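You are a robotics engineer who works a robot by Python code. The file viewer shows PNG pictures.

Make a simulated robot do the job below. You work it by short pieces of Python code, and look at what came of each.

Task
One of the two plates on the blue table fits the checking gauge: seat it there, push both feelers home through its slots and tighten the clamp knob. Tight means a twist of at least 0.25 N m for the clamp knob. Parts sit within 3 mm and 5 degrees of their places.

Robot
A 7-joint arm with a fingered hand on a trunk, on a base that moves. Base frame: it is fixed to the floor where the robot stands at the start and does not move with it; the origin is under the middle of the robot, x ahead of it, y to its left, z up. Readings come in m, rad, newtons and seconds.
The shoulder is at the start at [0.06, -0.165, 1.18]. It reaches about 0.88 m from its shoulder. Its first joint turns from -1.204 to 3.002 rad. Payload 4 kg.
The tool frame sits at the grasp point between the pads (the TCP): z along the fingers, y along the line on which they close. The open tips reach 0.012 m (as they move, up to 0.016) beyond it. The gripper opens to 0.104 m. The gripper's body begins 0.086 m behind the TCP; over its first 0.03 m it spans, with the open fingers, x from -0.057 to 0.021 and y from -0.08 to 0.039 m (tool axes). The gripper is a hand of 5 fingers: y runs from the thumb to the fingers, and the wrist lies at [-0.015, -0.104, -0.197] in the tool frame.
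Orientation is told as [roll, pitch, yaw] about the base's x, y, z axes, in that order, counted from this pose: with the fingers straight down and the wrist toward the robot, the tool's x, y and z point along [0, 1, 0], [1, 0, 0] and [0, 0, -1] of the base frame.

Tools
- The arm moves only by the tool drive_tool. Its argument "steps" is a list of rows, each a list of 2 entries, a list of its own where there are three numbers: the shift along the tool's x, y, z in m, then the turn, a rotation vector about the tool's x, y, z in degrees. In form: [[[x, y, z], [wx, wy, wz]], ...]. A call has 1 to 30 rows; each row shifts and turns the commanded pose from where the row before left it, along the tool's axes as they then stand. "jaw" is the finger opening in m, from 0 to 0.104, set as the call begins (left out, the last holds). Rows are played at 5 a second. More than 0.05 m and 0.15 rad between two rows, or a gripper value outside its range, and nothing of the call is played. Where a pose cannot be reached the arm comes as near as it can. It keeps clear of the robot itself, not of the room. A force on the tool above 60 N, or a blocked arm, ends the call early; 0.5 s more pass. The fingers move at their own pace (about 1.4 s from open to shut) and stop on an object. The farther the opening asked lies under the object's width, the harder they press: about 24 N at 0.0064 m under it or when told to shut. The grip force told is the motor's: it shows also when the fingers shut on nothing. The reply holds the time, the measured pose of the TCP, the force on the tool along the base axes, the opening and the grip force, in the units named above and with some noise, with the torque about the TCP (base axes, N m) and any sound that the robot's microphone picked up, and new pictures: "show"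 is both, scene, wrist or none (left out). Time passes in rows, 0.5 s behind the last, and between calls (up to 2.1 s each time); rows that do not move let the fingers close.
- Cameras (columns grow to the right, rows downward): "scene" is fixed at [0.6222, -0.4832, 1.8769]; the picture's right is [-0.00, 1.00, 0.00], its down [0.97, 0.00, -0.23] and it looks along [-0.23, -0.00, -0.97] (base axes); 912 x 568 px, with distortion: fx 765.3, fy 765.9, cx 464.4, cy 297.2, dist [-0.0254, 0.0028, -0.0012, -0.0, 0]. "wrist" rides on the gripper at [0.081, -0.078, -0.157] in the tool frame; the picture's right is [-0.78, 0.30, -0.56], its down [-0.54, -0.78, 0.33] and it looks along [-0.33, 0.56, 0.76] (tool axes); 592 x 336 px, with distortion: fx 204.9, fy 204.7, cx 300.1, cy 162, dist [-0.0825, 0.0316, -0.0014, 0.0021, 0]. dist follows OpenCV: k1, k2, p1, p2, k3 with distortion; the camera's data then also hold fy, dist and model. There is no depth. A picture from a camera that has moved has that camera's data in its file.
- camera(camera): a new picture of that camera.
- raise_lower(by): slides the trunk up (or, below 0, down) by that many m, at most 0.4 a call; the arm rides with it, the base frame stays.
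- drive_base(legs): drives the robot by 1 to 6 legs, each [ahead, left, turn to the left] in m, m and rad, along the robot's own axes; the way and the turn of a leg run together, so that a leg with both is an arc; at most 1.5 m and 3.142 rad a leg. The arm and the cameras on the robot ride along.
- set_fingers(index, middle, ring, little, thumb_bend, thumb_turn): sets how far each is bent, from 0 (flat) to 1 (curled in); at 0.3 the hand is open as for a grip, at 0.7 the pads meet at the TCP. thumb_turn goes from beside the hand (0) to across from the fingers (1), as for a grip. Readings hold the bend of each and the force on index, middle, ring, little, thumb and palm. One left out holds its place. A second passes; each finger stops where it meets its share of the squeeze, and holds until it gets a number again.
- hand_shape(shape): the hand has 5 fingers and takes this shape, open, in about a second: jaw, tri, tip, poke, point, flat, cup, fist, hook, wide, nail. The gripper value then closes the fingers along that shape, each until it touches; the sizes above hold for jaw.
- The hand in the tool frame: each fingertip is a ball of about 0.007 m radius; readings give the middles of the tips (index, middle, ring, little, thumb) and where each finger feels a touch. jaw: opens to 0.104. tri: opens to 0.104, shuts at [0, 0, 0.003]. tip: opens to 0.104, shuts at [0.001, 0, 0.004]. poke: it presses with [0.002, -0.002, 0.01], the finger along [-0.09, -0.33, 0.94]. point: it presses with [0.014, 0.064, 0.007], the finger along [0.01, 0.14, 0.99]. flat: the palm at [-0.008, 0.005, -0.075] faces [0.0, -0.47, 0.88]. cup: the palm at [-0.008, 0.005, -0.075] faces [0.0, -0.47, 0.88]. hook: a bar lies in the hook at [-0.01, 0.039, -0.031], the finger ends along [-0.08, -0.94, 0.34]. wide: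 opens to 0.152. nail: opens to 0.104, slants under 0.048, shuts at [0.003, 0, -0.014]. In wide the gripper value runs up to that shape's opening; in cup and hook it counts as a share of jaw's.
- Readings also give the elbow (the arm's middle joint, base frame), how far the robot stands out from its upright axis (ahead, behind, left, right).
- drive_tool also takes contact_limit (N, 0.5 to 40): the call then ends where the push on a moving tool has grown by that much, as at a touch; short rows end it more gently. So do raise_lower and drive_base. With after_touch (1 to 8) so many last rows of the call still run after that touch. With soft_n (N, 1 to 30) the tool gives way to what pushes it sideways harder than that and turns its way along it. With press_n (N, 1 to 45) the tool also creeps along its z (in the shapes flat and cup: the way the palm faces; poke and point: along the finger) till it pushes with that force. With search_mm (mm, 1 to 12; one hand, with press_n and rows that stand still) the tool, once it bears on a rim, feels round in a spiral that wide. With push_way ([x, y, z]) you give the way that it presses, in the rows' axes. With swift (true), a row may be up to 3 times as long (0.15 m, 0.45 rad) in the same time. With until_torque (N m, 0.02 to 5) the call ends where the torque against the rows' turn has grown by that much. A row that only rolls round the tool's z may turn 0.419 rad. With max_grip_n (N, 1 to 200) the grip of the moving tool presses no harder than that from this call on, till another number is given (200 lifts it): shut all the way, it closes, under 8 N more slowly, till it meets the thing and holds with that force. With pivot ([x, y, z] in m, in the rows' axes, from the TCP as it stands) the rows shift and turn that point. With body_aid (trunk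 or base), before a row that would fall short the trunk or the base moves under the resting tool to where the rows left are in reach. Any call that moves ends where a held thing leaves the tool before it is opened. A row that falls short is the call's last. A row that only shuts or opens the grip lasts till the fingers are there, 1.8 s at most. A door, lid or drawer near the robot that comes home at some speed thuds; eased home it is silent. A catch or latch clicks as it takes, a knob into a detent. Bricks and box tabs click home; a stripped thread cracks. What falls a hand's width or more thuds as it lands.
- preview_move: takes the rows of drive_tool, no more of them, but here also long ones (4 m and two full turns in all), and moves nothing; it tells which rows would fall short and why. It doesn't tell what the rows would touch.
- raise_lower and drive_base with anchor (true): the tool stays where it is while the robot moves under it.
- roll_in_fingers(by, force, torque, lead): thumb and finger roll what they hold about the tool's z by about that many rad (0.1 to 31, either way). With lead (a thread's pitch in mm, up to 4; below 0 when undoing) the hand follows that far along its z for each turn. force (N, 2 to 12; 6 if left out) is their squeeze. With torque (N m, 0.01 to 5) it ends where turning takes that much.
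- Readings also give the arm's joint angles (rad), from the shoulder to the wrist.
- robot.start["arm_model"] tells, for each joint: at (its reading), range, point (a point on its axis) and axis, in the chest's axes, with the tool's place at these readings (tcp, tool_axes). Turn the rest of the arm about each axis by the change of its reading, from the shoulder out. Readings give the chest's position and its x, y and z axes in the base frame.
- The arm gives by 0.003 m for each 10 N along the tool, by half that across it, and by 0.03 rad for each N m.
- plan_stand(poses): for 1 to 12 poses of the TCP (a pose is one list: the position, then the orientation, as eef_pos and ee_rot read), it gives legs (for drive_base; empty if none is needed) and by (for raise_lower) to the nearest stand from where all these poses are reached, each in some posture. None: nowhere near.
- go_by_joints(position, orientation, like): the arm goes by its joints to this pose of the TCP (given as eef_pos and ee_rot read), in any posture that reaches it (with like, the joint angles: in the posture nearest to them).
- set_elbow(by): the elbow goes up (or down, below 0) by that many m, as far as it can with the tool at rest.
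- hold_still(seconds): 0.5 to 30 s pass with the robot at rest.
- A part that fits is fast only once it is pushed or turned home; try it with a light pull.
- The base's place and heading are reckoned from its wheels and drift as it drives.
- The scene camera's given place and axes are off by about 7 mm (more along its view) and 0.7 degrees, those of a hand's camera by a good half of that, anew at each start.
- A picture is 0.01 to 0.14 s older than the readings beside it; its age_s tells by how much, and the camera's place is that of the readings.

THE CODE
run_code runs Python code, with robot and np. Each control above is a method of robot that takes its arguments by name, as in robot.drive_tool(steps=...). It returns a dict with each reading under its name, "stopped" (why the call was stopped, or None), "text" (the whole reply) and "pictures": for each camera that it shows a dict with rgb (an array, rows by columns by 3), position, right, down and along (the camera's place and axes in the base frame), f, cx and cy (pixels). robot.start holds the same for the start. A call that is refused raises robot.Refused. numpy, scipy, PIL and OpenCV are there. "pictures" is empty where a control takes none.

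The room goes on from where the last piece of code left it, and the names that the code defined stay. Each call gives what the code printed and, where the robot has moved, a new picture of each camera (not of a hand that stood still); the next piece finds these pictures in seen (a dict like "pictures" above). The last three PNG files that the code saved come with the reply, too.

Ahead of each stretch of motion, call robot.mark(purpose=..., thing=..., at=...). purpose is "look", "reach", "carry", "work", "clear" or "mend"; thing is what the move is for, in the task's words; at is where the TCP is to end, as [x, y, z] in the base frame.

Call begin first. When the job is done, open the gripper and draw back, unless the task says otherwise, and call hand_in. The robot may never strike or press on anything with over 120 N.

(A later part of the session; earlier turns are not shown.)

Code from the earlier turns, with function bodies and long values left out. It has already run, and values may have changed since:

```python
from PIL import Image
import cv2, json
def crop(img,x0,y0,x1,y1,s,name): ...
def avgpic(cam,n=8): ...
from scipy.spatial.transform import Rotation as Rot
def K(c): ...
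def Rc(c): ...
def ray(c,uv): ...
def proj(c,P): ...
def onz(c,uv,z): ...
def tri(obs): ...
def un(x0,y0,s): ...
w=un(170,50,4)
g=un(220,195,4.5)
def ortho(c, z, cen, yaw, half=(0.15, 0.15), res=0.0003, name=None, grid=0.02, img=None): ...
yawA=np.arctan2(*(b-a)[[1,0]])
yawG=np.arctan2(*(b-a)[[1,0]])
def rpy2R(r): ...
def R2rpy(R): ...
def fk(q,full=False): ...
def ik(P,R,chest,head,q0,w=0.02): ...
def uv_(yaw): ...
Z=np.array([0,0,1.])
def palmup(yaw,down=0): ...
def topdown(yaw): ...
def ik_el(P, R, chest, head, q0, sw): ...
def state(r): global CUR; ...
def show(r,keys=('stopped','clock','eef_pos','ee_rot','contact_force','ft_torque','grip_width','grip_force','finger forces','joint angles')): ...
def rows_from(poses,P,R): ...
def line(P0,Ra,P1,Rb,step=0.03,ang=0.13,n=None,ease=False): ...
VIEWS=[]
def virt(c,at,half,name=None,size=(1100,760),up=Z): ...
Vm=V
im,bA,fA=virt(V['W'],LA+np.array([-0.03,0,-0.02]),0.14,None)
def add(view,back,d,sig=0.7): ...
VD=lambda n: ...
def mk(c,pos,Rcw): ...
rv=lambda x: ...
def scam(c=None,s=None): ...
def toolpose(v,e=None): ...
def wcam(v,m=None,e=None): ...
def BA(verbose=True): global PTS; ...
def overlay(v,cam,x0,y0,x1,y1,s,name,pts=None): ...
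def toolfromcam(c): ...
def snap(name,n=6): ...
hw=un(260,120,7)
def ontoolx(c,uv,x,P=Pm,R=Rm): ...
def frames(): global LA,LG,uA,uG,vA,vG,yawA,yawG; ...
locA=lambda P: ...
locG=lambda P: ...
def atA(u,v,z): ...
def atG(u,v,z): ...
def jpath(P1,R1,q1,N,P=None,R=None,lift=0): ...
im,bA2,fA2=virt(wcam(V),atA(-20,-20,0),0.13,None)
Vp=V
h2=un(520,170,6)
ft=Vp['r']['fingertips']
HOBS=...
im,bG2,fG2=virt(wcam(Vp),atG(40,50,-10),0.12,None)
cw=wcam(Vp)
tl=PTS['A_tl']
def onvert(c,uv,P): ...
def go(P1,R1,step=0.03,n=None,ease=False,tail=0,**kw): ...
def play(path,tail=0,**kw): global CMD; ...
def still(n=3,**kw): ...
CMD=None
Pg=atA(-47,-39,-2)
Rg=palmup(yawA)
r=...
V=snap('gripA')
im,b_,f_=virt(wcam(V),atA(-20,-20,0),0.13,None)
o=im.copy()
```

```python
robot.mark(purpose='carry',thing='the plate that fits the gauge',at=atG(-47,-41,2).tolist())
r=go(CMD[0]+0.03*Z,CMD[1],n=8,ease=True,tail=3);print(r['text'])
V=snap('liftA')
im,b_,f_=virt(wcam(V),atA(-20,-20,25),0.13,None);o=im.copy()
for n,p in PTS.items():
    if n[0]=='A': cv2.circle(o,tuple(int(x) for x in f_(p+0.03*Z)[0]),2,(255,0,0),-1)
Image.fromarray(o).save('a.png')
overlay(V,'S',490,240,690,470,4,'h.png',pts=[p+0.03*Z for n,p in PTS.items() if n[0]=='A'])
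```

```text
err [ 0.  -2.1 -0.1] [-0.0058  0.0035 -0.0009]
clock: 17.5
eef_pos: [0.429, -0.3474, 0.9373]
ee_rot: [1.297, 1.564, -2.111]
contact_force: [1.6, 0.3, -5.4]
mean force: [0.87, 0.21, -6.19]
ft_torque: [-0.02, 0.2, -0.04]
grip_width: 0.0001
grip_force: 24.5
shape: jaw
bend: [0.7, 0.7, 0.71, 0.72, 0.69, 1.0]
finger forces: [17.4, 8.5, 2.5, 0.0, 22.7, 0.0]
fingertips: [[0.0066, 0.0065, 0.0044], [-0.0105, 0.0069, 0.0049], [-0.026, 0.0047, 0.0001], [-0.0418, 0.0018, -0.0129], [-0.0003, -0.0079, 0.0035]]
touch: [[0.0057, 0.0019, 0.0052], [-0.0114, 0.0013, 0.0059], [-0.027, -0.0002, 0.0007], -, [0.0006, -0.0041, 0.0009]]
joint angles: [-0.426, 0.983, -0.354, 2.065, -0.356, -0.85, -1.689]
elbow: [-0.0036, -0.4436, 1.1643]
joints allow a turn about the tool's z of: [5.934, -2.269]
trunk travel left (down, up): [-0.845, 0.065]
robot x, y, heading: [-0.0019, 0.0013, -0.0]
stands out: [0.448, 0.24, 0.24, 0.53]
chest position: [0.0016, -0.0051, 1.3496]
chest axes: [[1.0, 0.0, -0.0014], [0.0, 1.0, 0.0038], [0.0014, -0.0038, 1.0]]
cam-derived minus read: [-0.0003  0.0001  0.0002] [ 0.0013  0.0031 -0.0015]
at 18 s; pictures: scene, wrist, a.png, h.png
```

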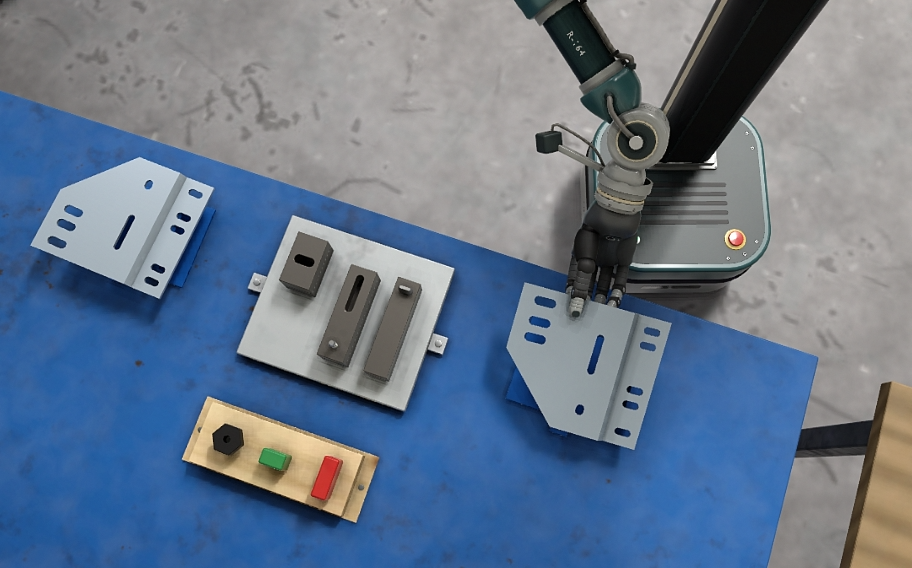

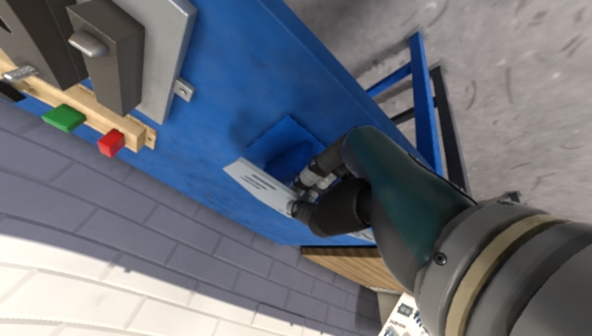

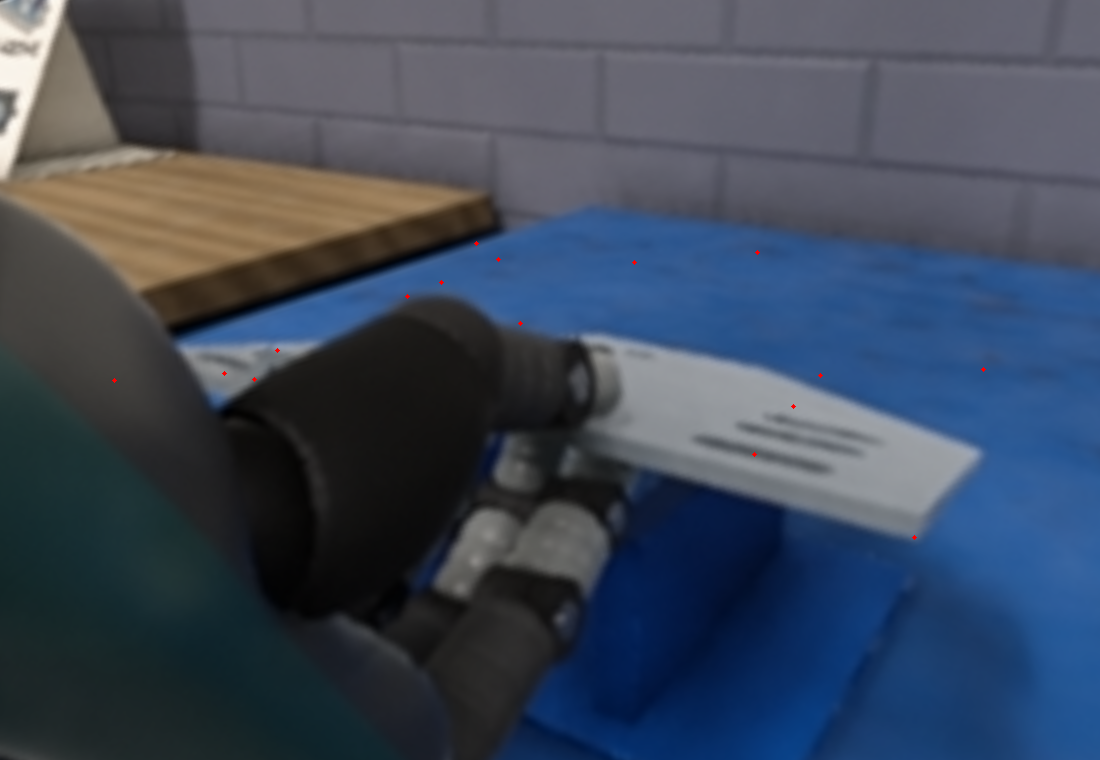

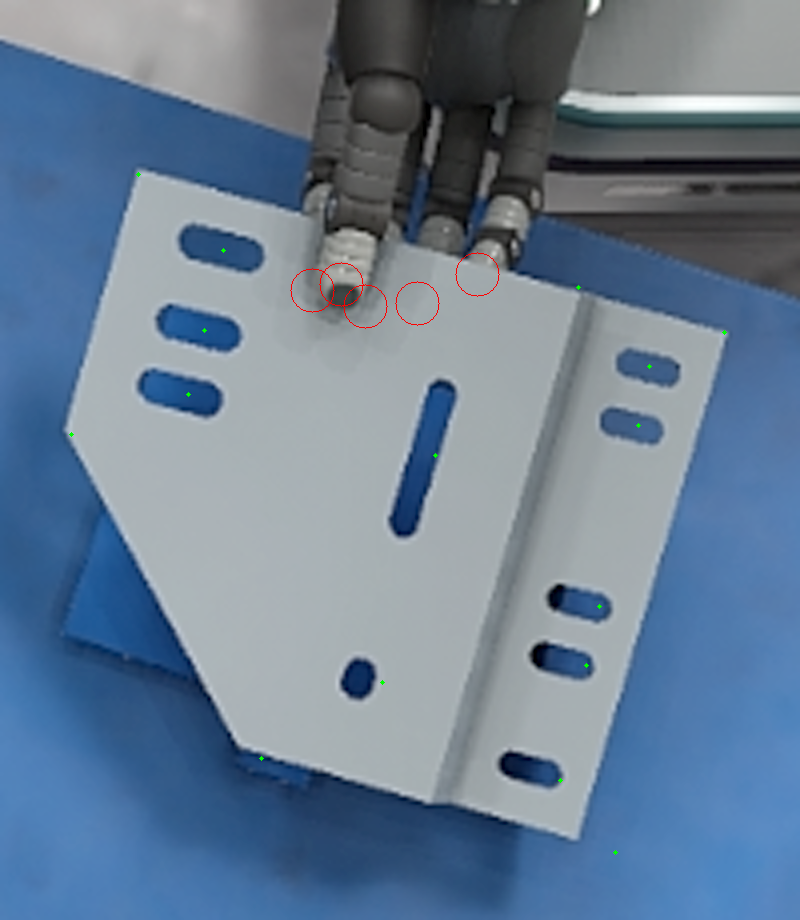

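```python
robot.mark(purpose='mend',thing='the plate that fits the gauge',at=atA(-47,-41,-2).tolist())
r=go(CMD[0]-0.03*Z,CMD[1],n=8,ease=True,tail=2);show(r,('stopped','eef_pos','mean force','ft_torque','finger forces'))
r=still(3,jaw=0.024);show(r,('stopped','eef_pos','mean force','ft_torque','finger forces','grip_width'))
V=snap('downA')
overlay(V,'S',490,240,690,470,4,'h.png',pts=[p for n,p in PTS.items() if n[0]=='A'])
im,b_,f_=virt(wcam(V),atA(-20,-20,0),0.13,None);o=np.clip((im/255.)**0.7*255,0,255).astype(np.uint8)
for p in [p for n,p in PTS.items() if n[0]=='A']+[atA(-27,-47.5,-57),atA(-27,-36.6,-57)]: cv2.circle(o,tuple(int(x) for x in f_(p)[0]),2,(255,0,0),-1)
Image.fromarray(o).save('a.png')
print(locA(toolpose(V)[0]),locA(np.array(CUR['eef_pos'])),locA(CMD[0]))
```

```text
err [-1.3 -2.4 -0.2] [-0.0027 -0.0005  0.0011]
stopped None
eef_pos [0.4277, -0.3477, 0.9072]
mean force [-0.08, 0.23, -3.72]
ft_torque [-0.31, 0.05, 0.02]
finger forces [11.8, 6.1, 3.7, 4.5, 22.3, 0.0]
stopped None
eef_pos [0.4277, -0.3465, 0.9077]
mean force [0.11, -0.05, -1.59]
ft_torque [-0.01, -0.01, 0.01]
finger forces [0.0, 0.0, 0.0, 0.0, 0.0, 0.0]
grip_width 0.0241
cam-derived minus read: [ 0.0006 -0.0004 -0.0018] [0.0008 0.0049 0.0015]
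[-47.3 -40.8  -3.5] [-47.9 -40.5  -1.7] [-47. -39.  -2.]
at 22 s; pictures: scene, wrist, h.png, a.png
```

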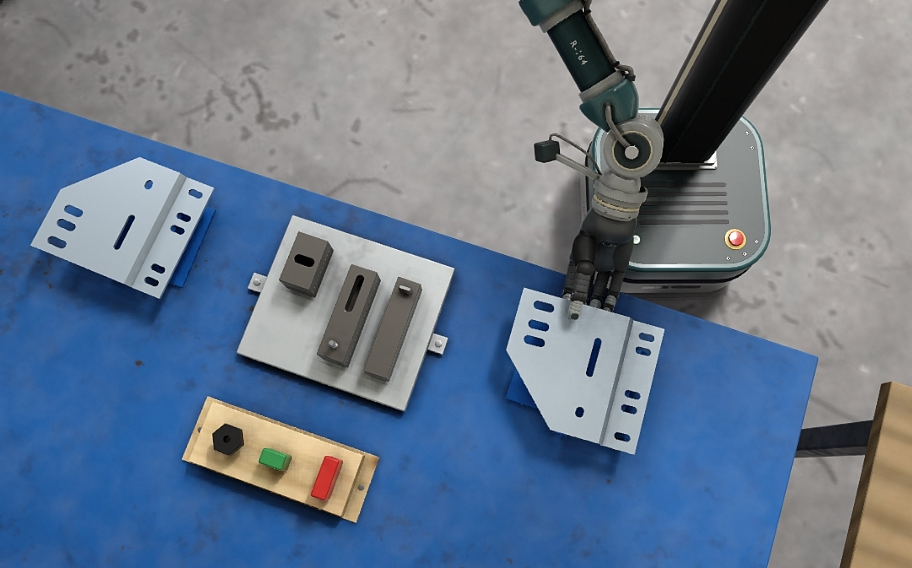

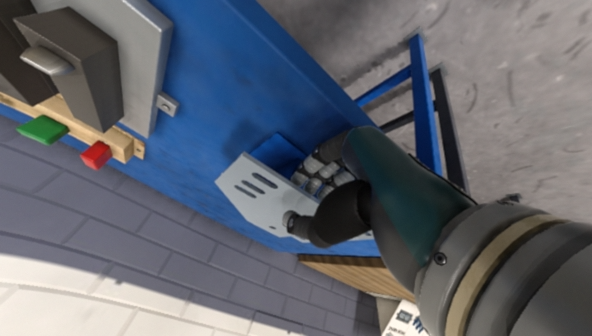

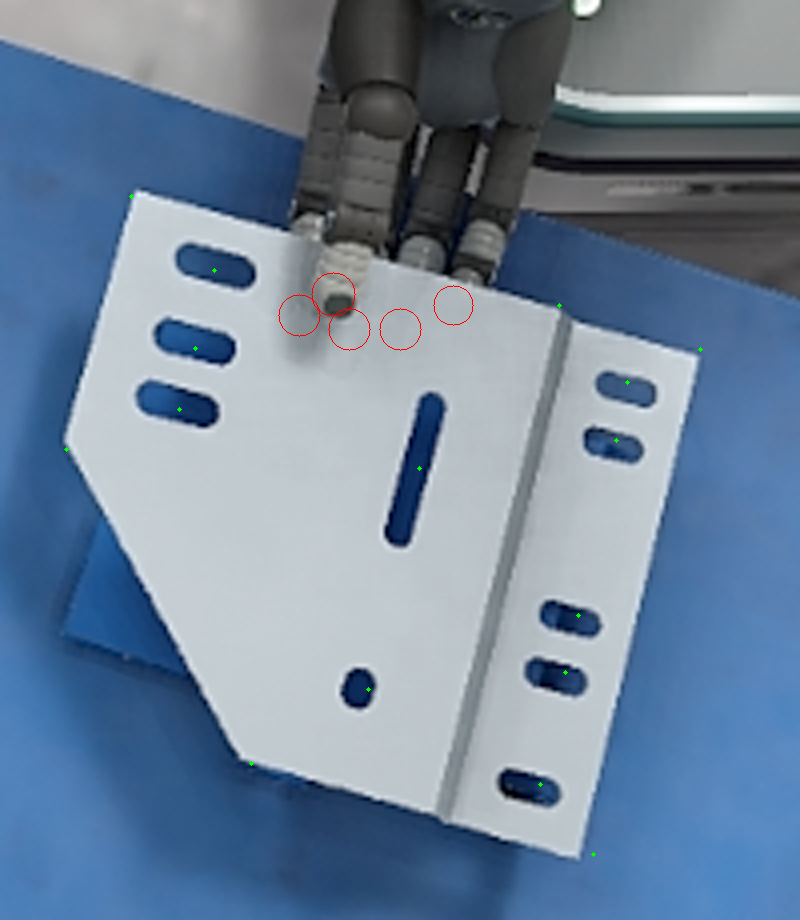

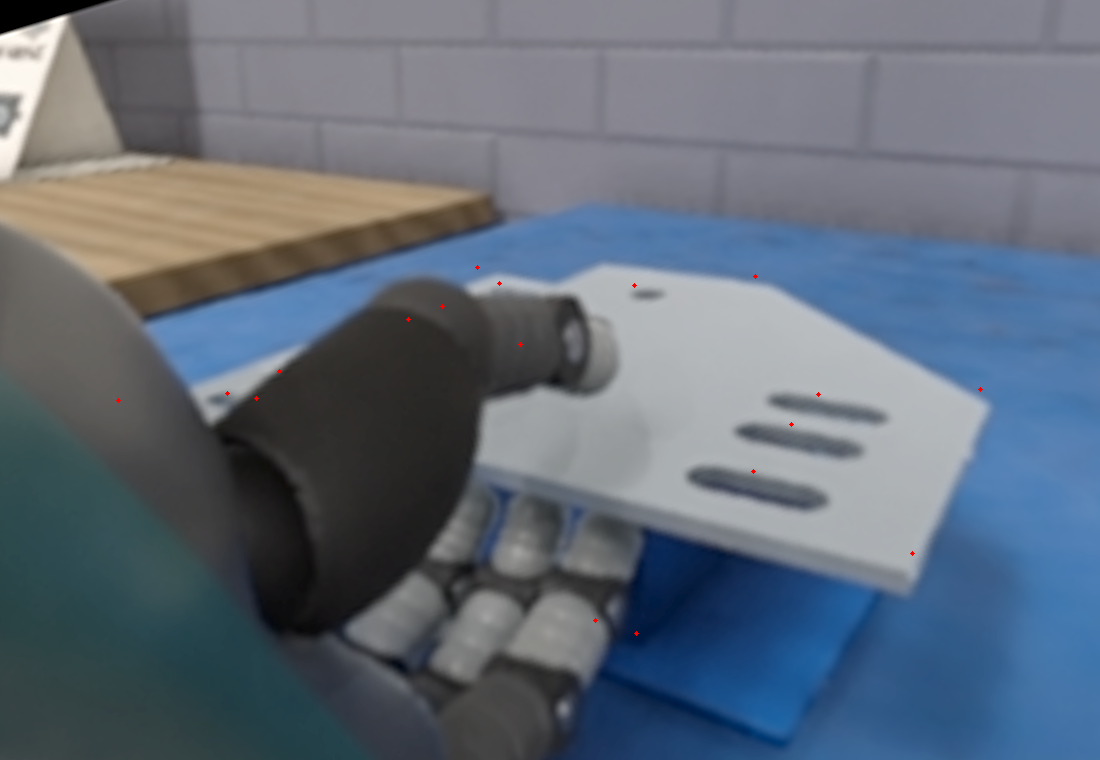

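```python
# refine the nominal mount and use the mean of both pose readings
ms=[];mr=[]
for v in VIEWS:
    Pr,Rr=np.array(v['r']['eef_pos']),rpy2R(v['r']['ee_rot']);ms.append(Rr.T@(np.array(v['W']['position'])-Pr));mr.append(Rr.T@Rc(v['W']).T)
print(np.array(ms));Mt=np.mean(ms,0);MR=Rot.from_matrix(mr).mean().as_matrix();print(Mt,MR.T)
def fuse(c,r):
    P,R=toolfromcam(c);Pr,Rr=np.array(r['eef_pos']),rpy2R(r['ee_rot']);return (P+Pr)/2,Rot.from_matrix([R,Rr]).mean().as_matrix()
for v in VIEWS: v['P'],v['R']=fuse(v['W'],v['r'])
def snap(name,n=6):
    s,_=avgpic('scene',n);w_,_=avgpic('wrist',n);P,R=fuse(w_,CUR)
    v=dict(name=name,S=s,W=w_,r=CUR,P=P,R=R);VIEWS.append(v);return v
print('rail',[locA(onz(wcam(Vp),bA2(*p),0.854)) for p in((607,625),(650,634))])
off=locA(CMD[0])-locA(VIEWS[-1]['P']);print('cmd-minus-actual',off)
Rg=palmup(yawA-np.radians(1.3))
way=[(-47,-36),(-46.5,-29),(-45,-21),(-42,-15),(-37,-11.5),(-30,-10.5),(-21,-10.5),(-12,-10.5),(-5,-10.5),(-1,-10.5),(0,-10.5)]
path=[(atA(a,b,-1.5),Rot.from_matrix([CMD[1],Rg]).mean([max(0,1-(i+1)/5)+1e-9,min(1,(i+1)/5)]).as_matrix()) for i,(a,b) in enumerate(way)]
robot.mark(purpose='reach',thing='the plate that fits the gauge',at=path[-1][0].tolist())
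r=play(path,contact_limit=4);show(r)
V=snap('deepA')
overlay(V,'S',490,240,690,470,4,'h.png',pts=[p for n,p in PTS.items() if n[0]=='A'])
im,b_,f_=virt(wcam(V),atA(-20,-20,0),0.13,None);Image.fromarray(np.clip((im/255.)**0.7*255,0,255).astype(np.uint8)).save('a.png')
```

```text
[[ 0.0815 -0.0779 -0.1567]
 [ 0.0793 -0.0776 -0.156 ]
 [ 0.0814 -0.0789 -0.1561]
 [ 0.0807 -0.0775 -0.1568]
 [ 0.0812 -0.0786 -0.1568]
 [ 0.0819 -0.0769 -0.1555]]
[ 0.081  -0.0779 -0.1563] [[-0.7763  0.296  -0.5566]
 [-0.5345 -0.7771  0.3323]
 [-0.3341  0.5555  0.7614]]
rail [array([-29.4, -38. , -55.4]), array([-29.1, -48.7, -55.4])]
cmd-minus-actual [0.6 1.9 0.3]
err [-25.4   6.8  -0.3] [0.0012 0.0036 0.0036]
stopped stopped in row 8: the force on the tool changed by as much as was asked; the commanded pose now lies on the row's line, as far along as the tool got
clock 24.5
eef_pos [0.4564, -0.3233, 0.9076]
ee_rot [-0.024, 1.567, 2.833]
contact_force [0.3, 1.5, 2.3]
ft_torque [0.08, 0.04, -0.02]
grip_width 0.0236
grip_force 0.1
finger forces [0.0, 1.8, 0.0, 0.0, 0.1, 0.0]
joint angles [-0.269, 0.848, -0.456, 1.944, -0.372, -0.859, -1.754]
at 24 s; pictures: scene, wrist, h.png, a.png
```

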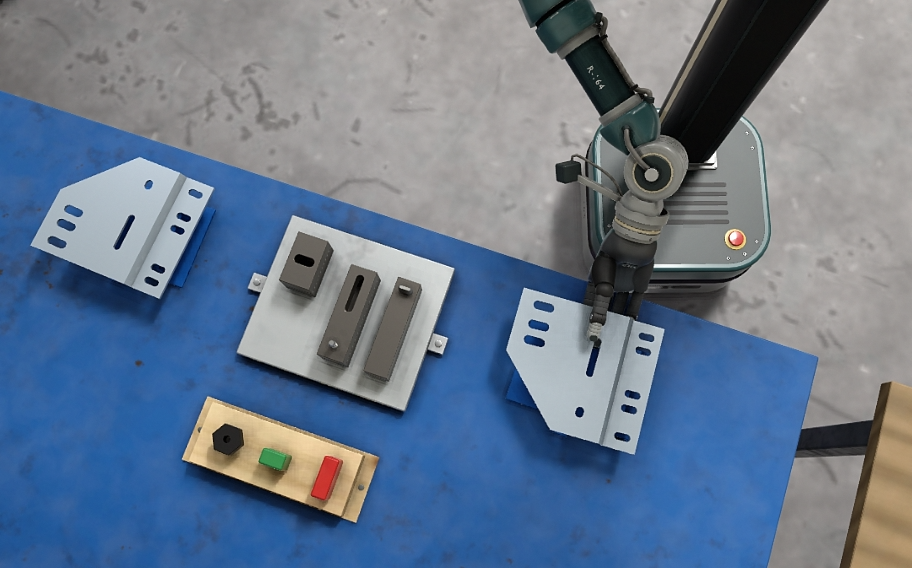

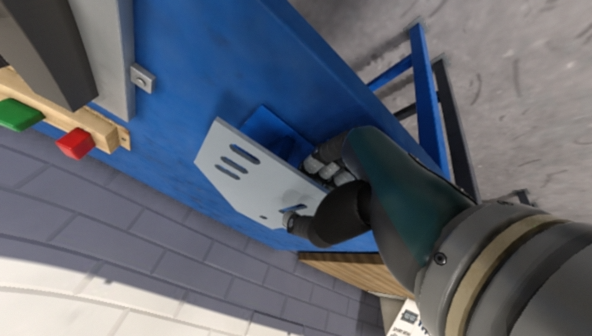

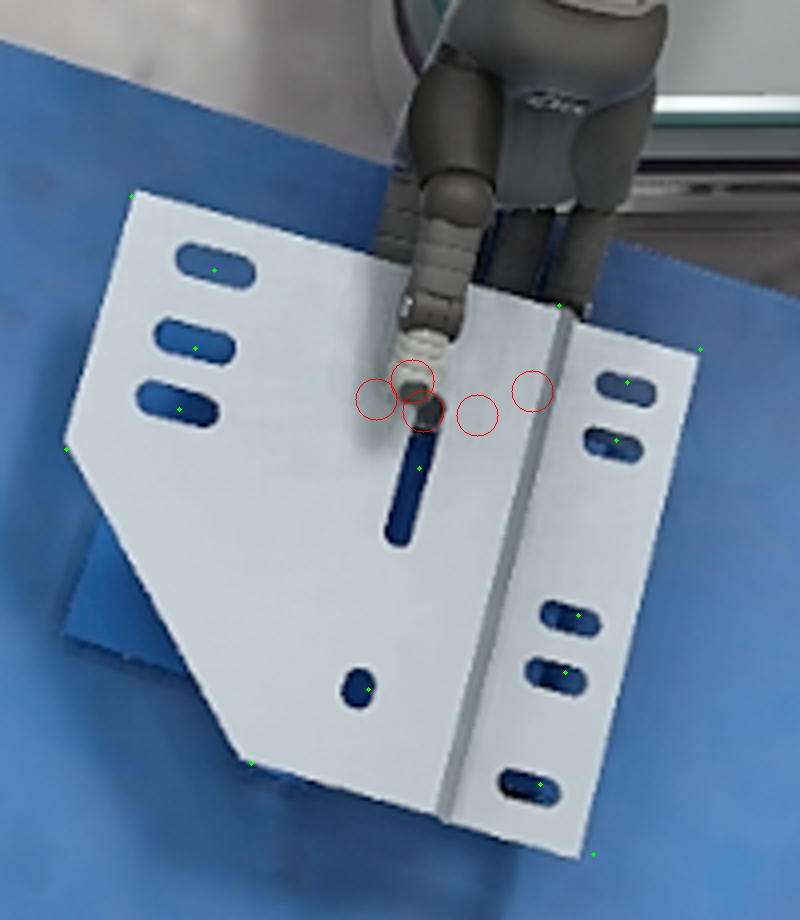

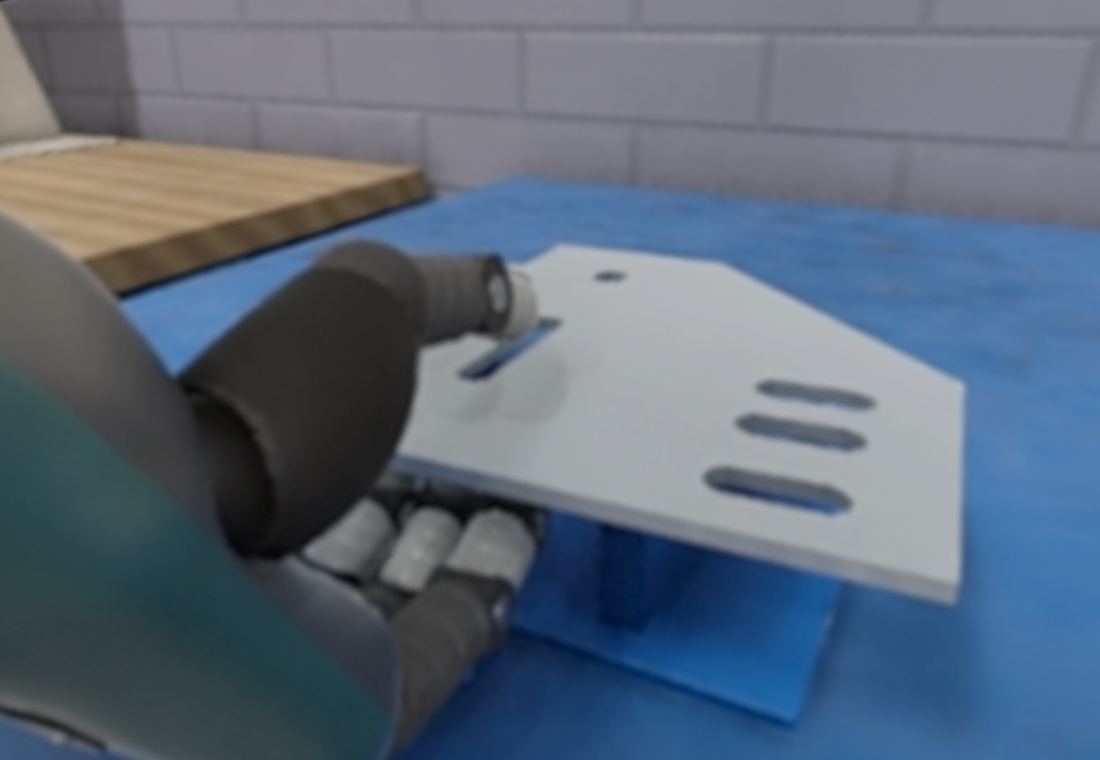

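```python
print(CUR['text']);P,R=toolpose(V);print(locA(P))
tt=CUR['touch'];print(tt)
for x in tt:
    if x is not None and not isinstance(x,str): print(locA(P+R@np.array(x)))
print('bolt',tri([(wcam(Vm),bA(542,516)),(wcam(VIEWS[0]),w(209,373))]));print(locA(tri([(wcam(Vm),bA(542,516)),(wcam(VIEWS[0]),w(209,373))])[0]))
print('gauge bolt',locG(tri([(wcam(Vp),bG2(267,635)),(scam(),g(982,665))])[0]))
```

```text
clock: 24.5
eef_pos: [0.4564, -0.3233, 0.9076]
ee_rot: [-0.024, 1.567, 2.833]
contact_force: [0.3, 1.5, 2.3]
ft_torque: [0.08, 0.04, -0.02]
grip_width: 0.0236
grip_force: 0.1
shape: jaw
bend: [0.6, 0.61, 0.61, 0.6, 0.61, 1.0]
finger forces: [0.0, 1.8, 0.0, 0.0, 0.1, 0.0]
fingertips: [[0.0055, 0.0189, 0.0039], [-0.0101, 0.0179, 0.0038], [-0.0273, 0.0191, 0.0001], [-0.043, 0.0218, -0.0129], [0.0001, -0.0207, 0.0032]]
touch: [-, [-0.0091, 0.0535, -0.0304], -, -, -]
joint angles: [-0.269, 0.848, -0.456, 1.944, -0.372, -0.859, -1.754]
elbow: [0.0162, -0.415, 1.1226]
joints allow a turn about the tool's z of: [5.236, -2.269]
trunk travel left (down, up): [-0.845, 0.065]
robot x, y, heading: [-0.0019, 0.0013, -0.0]
stands out: [0.475, 0.24, 0.24, 0.499]
chest position: [0.0012, -0.0037, 1.3503]
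chest axes: [[1.0, 0.0001, -0.0006], [-0.0001, 1.0, 0.0029], [0.0006, -0.0029, 1.0]]
stopped in row 8: the force on the tool changed by as much as was asked; the commanded pose now lies on the row's line, as far along as the tool got
[-26.1 -10.5  -1.4]
[None, [-0.0091, 0.0535, -0.0304], None, None, None]
[-56.6  -0.8 -54.8]
bolt (array([ 0.4325, -0.3132,  0.8577]), [array([-0.1,  0.3]), array([-0.2, -0.1])])
[-52.   -7.1 -51.7]
gauge bolt [ 19.2 119.6 -49.8]
at 24 s; pictures: none, as the robot has not moved
```

```python
CMD=(VIEWS[-1]['P'],VIEWS[-1]['R'])
Rg5=palmup(yawA-np.radians(1.3),np.radians(5.5))
path=[(atA(-26,-11,-0.6),palmup(yawA-np.radians(1.3),np.radians(2))),(atA(-26,-12,0),palmup(yawA-np.radians(1.3),np.radians(4))),(atA(-25,-13,0.2),Rg5)]+[(atA(a,-13.3,zz),Rg5) for a,zz in((-22,.2),(-17,.2),(-12,.2),(-7,0),(-3,-.8),(-0.5,-1.5),(0,-1.8))]
r=play(path,contact_limit=4,jaw=0.016);show(r);print(r.get('touch'));print(locA(np.array(r['eef_pos'])))
V=snap('deepA2')
overlay(V,'S',490,240,690,470,4,'h.png',pts=[p for n,p in PTS.items() if n[0]=='A'])
im,b_,f_=virt(wcam(V),atA(-20,-20,0),0.13,None);Image.fromarray(np.clip((im/255.)**0.7*255,0,255).astype(np.uint8)).save('a.png')
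```

```text
err [-17.8   1.2   1.8] [-0.005  -0.0071 -0.0012]
stopped stopped in row 7: the held thing left the tool; the commanded pose is now the measured one
clock 26.3
eef_pos [0.4633, -0.3316, 0.9094]
ee_rot [0.031, 1.483, 2.883]
contact_force [-0.8, -0.1, 0.3]
ft_torque [-0.01, 0.01, -0.02]
grip_width 0.0172
grip_force 0.1
finger forces [0.1, 0.0, 0.1, 0.0, 0.0, 0.0]
joint angles [-0.201, 0.901, -0.482, 1.953, -0.187, -0.906, -1.829]
None
[-17.5 -16.8  -0. ]
at 26 s; pictures: scene, wrist, h.png, a.png
```

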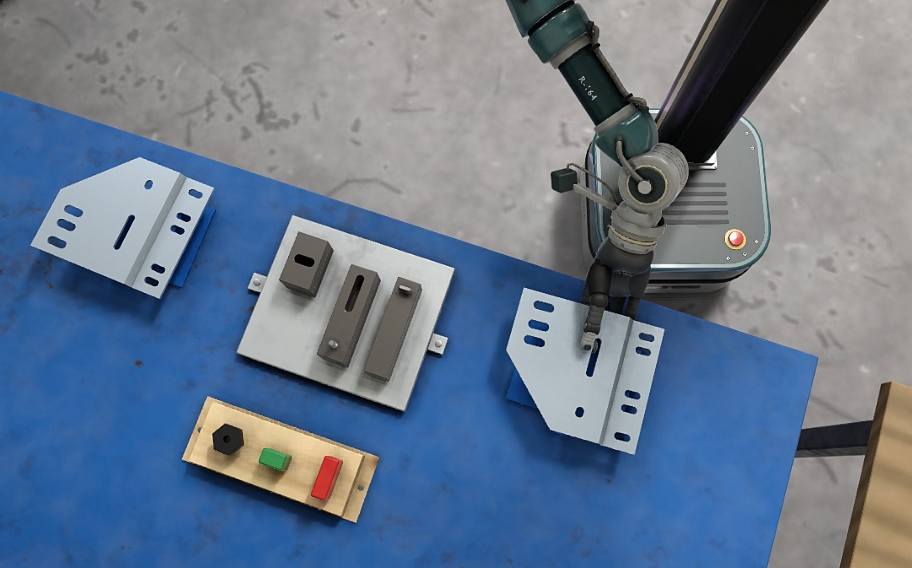

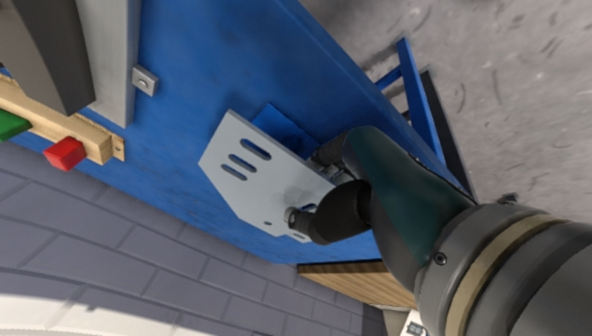

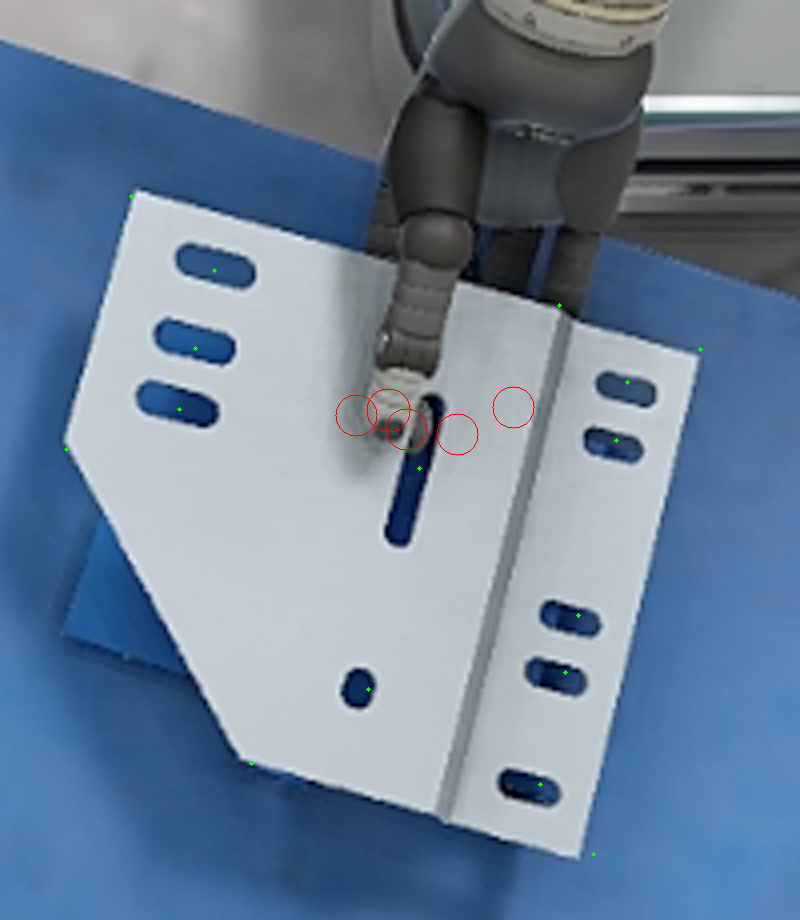

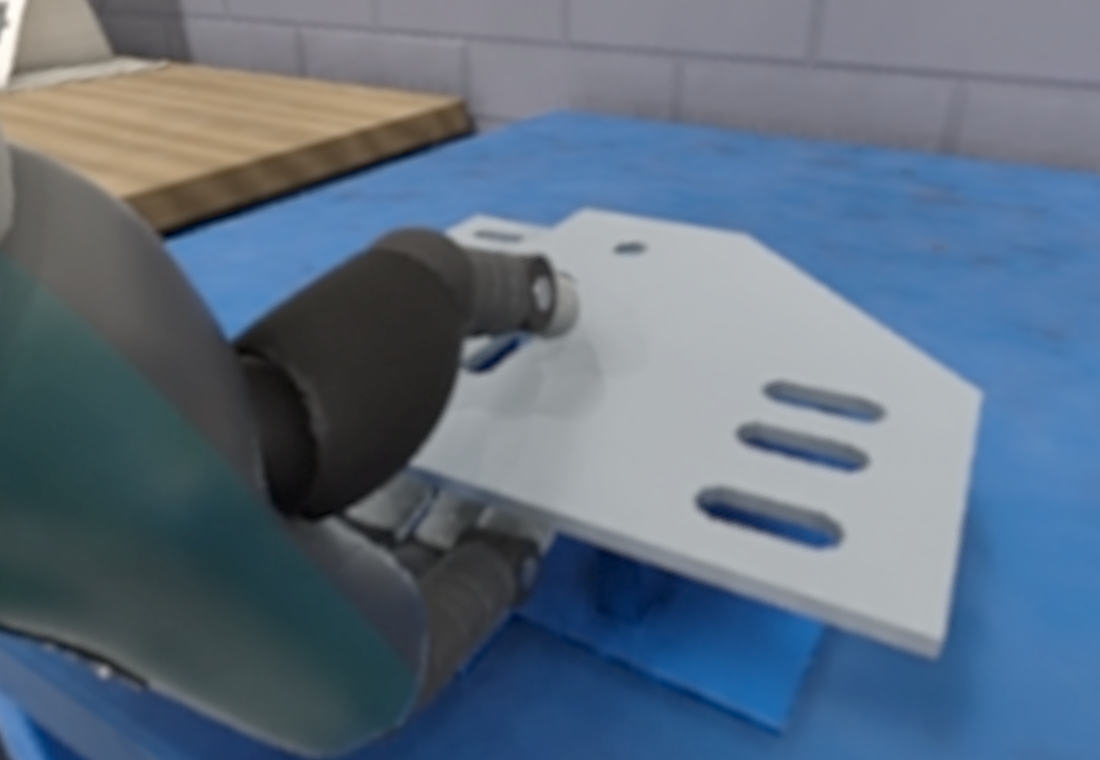

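```python
CMD=(VIEWS[-1]['P'],VIEWS[-1]['R']);print(locA(CMD[0]))
path=[(atA(a,b,zz),Rg5) for a,b,zz in((-16,-16,0),(-12.5,-14.8,0),(-8,-14.2,-0.3),(-4,-14,-1),(-1,-14,-1.6),(0,-14,-1.8))]
r=play(path,contact_limit=4);show(r);print(r.get('touch'));print(locA(np.array(r['eef_pos'])))
if not r['stopped']:
    r=still(4,jaw=0.0);print(r['text'])
V=snap('grip2')
overlay(V,'S',490,240,690,470,4,'h.png',pts=[p for n,p in PTS.items() if n[0]=='A'])
im,b_,f_=virt(wcam(V),atA(-20,-20,0),0.13,None);Image.fromarray(np.clip((im/255.)**0.7*255,0,255).astype(np.uint8)).save('a.png')
```

```text
[-16.7 -16.1   0.4]
err [ 0.6  0.8 -0.9] [-0.0048  0.0031 -0.0001]
stopped None
clock 27.8
eef_pos [0.4815, -0.3327, 0.9067]
ee_rot [0.056, 1.473, 2.909]
contact_force [-1.1, 0.1, -1.3]
ft_torque [-0.02, -0.05, 0.05]
grip_width 0.0175
grip_force 0.1
finger forces [0.1, 0.0, 0.0, 1.3, 0.0, 0.0]
joint angles [-0.138, 0.888, -0.503, 1.909, -0.143, -0.902, -1.866]
[None, None, None, [-0.0482, 0.0167, -0.0625], None]
[  0.4 -13.   -2.7]
clock: 29.4
eef_pos: [0.4822, -0.332, 0.9075]
ee_rot: [0.102, 1.477, 2.952]
contact_force: [0.0, -0.4, -0.1]
mean force: [-0.65, -0.06, -0.2]
ft_torque: [-0.17, -0.04, 0.0]
grip_width: 0.0001
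grip_force: 23.9
shape: jaw
bend: [0.7, 0.71, 0.7, 0.66, 0.69, 1.0]
finger forces: [12.8, 4.2, 3.6, 2.6, 20.2, 0.1]
fingertips: [[0.0052, 0.0062, 0.0043], [-0.0118, 0.0042, 0.0015], [-0.0282, 0.0061, -0.0004], [-0.0428, 0.0154, -0.0132], [-0.0002, -0.0065, 0.0017]]
touch: [[0.0051, 0.0011, 0.0039], [-0.0077, 0.0021, 0.0013], [-0.0283, 0.002, 0.0001], [-0.0488, 0.0174, -0.0629], [0.0003, -0.0022, 0.003]]
joint angles: [-0.134, 0.887, -0.504, 1.908, -0.147, -0.906, -1.868]
elbow: [0.048, -0.4218, 1.1289]
joints allow a turn about the tool's z of: [5.934, -2.269]
trunk travel left (down, up): [-0.845, 0.065]
robot x, y, heading: [-0.0019, 0.0013, -0.0]
stands out: [0.501, 0.24, 0.24, 0.507]
chest position: [0.0021, -0.004, 1.3492]
chest axes: [[1.0, 0.0, -0.0011], [0.0, 1.0, 0.0034], [0.0011, -0.0034, 1.0]]
at 29 s; pictures: scene, wrist, h.png, a.png
```

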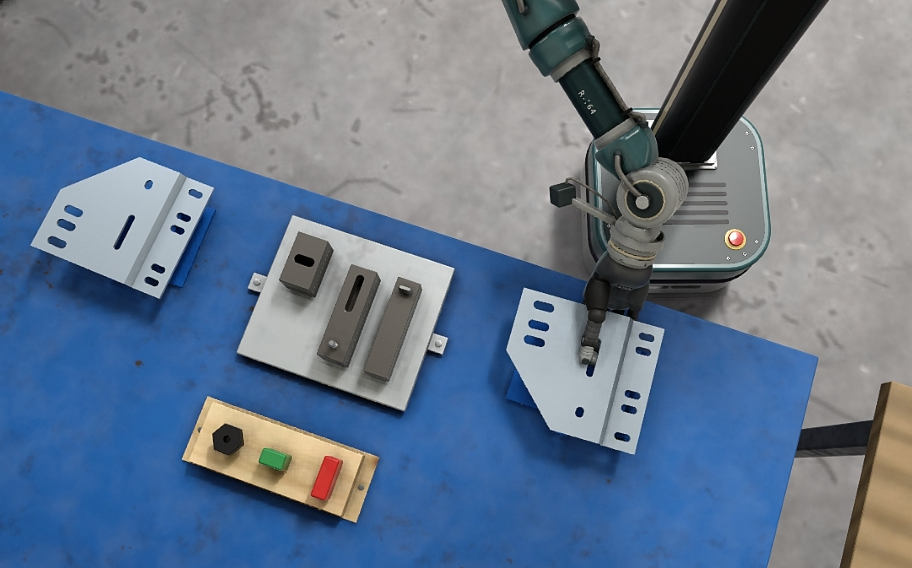

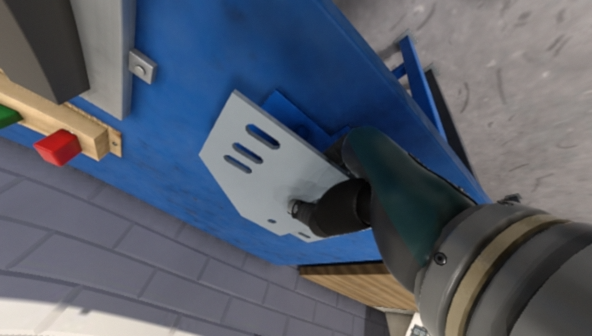

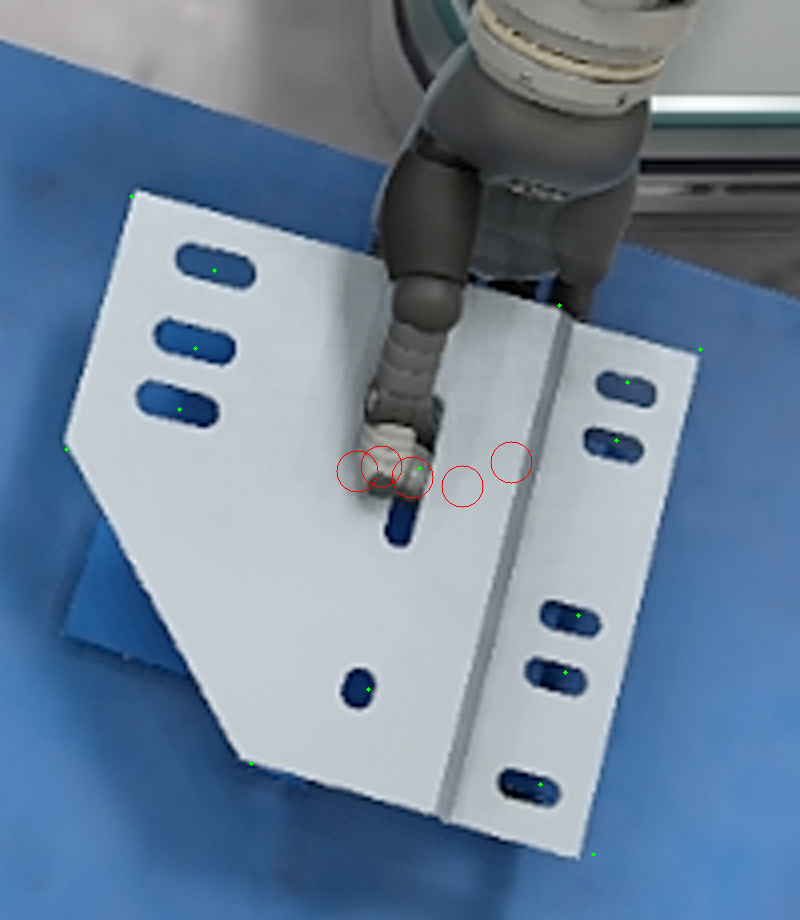

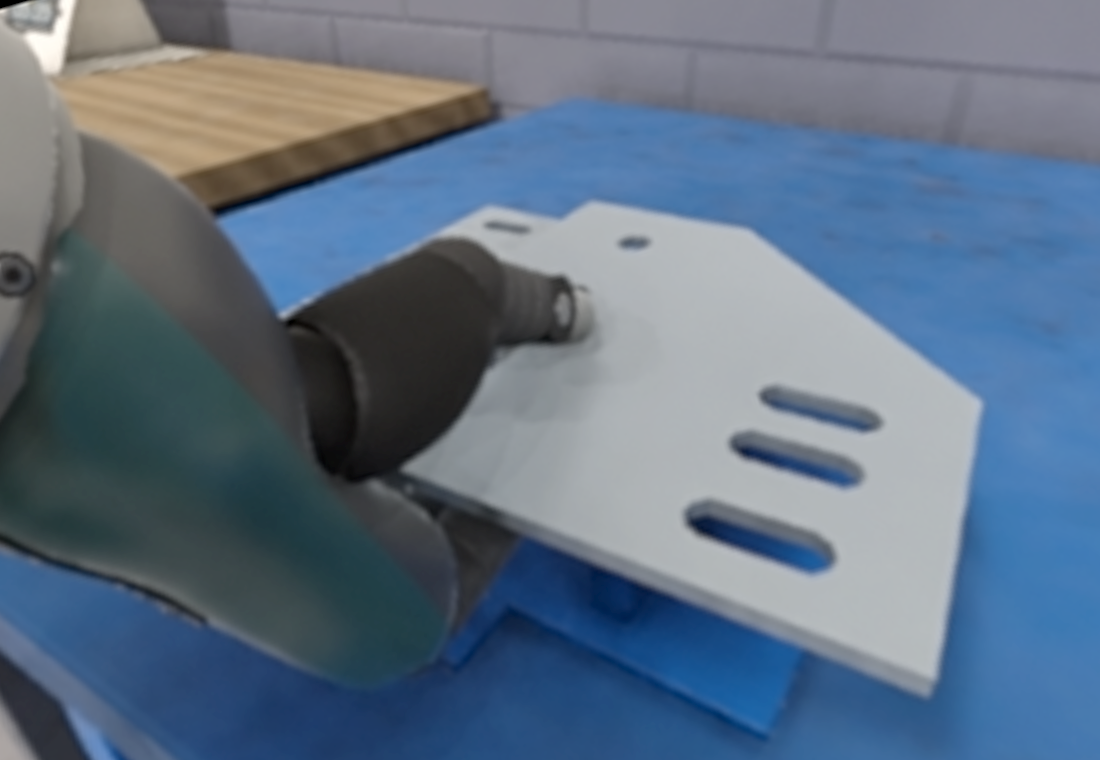

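```python
robot.mark(purpose='carry',thing='the plate that fits the gauge',at=atG(0,-14,40).tolist())
r=go(CMD[0]+0.045*Z,CMD[1],n=10,ease=True,tail=3);print(r['text'])
V=snap('lift2')
MP={k[2:]:locA(p)/1000 for k,p in PTS.items() if k.startswith('A_')}
hS=un(490,240,4)
overlay(V,'S',490,240,690,470,4,'h.png',pts=[p+0.045*Z for n,p in PTS.items() if n[0]=='A'])
im,b_,f_=virt(wcam(V),atA(-20,-20,45),0.13,'a.png')
```

```text
err [ 1.4  0.6 -0.5] [-0.0016  0.0065 -0.0002]
clock: 32.2
eef_pos: [0.4823, -0.3329, 0.9521]
ee_rot: [0.033, 1.469, 2.886]
contact_force: [-0.1, 0.0, -8.3]
mean force: [0.04, -0.12, -8.61]
ft_torque: [-0.01, 0.14, -0.05]
grip_width: 0.0001
grip_force: 24.3
shape: jaw
bend: [0.65, 0.72, 0.7, 0.69, 0.7, 1.0]
finger forces: [20.3, 7.2, 6.2, 0.0, 17.4, 0.1]
fingertips: [[0.0058, 0.0091, 0.0056], [-0.0101, 0.0005, 0.0001], [-0.0281, 0.0074, -0.0003], [-0.0421, 0.0108, -0.0127], [0.0012, -0.0038, 0.0011]]
touch: [[0.0067, 0.006, 0.0071], [-0.0089, 0.0026, -0.0001], [-0.0268, 0.0034, 0.0011], -, [0.0002, -0.0001, -0.0001]]
joint angles: [-0.131, 0.977, -0.475, 2.042, -0.045, -0.998, -1.878]
elbow: [0.0505, -0.44, 1.1524]
joints allow a turn about the tool's z of: [5.934, -2.094]
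trunk travel left (down, up): [-0.845, 0.065]
robot x, y, heading: [-0.0019, 0.0013, -0.0]
stands out: [0.5, 0.24, 0.24, 0.527]
chest position: [0.0027, -0.0043, 1.3487]
chest axes: [[1.0, 0.0, -0.002], [0.0, 1.0, 0.0039], [0.002, -0.0039, 1.0]]
at 32 s; pictures: scene, wrist, h.png, a.png
```

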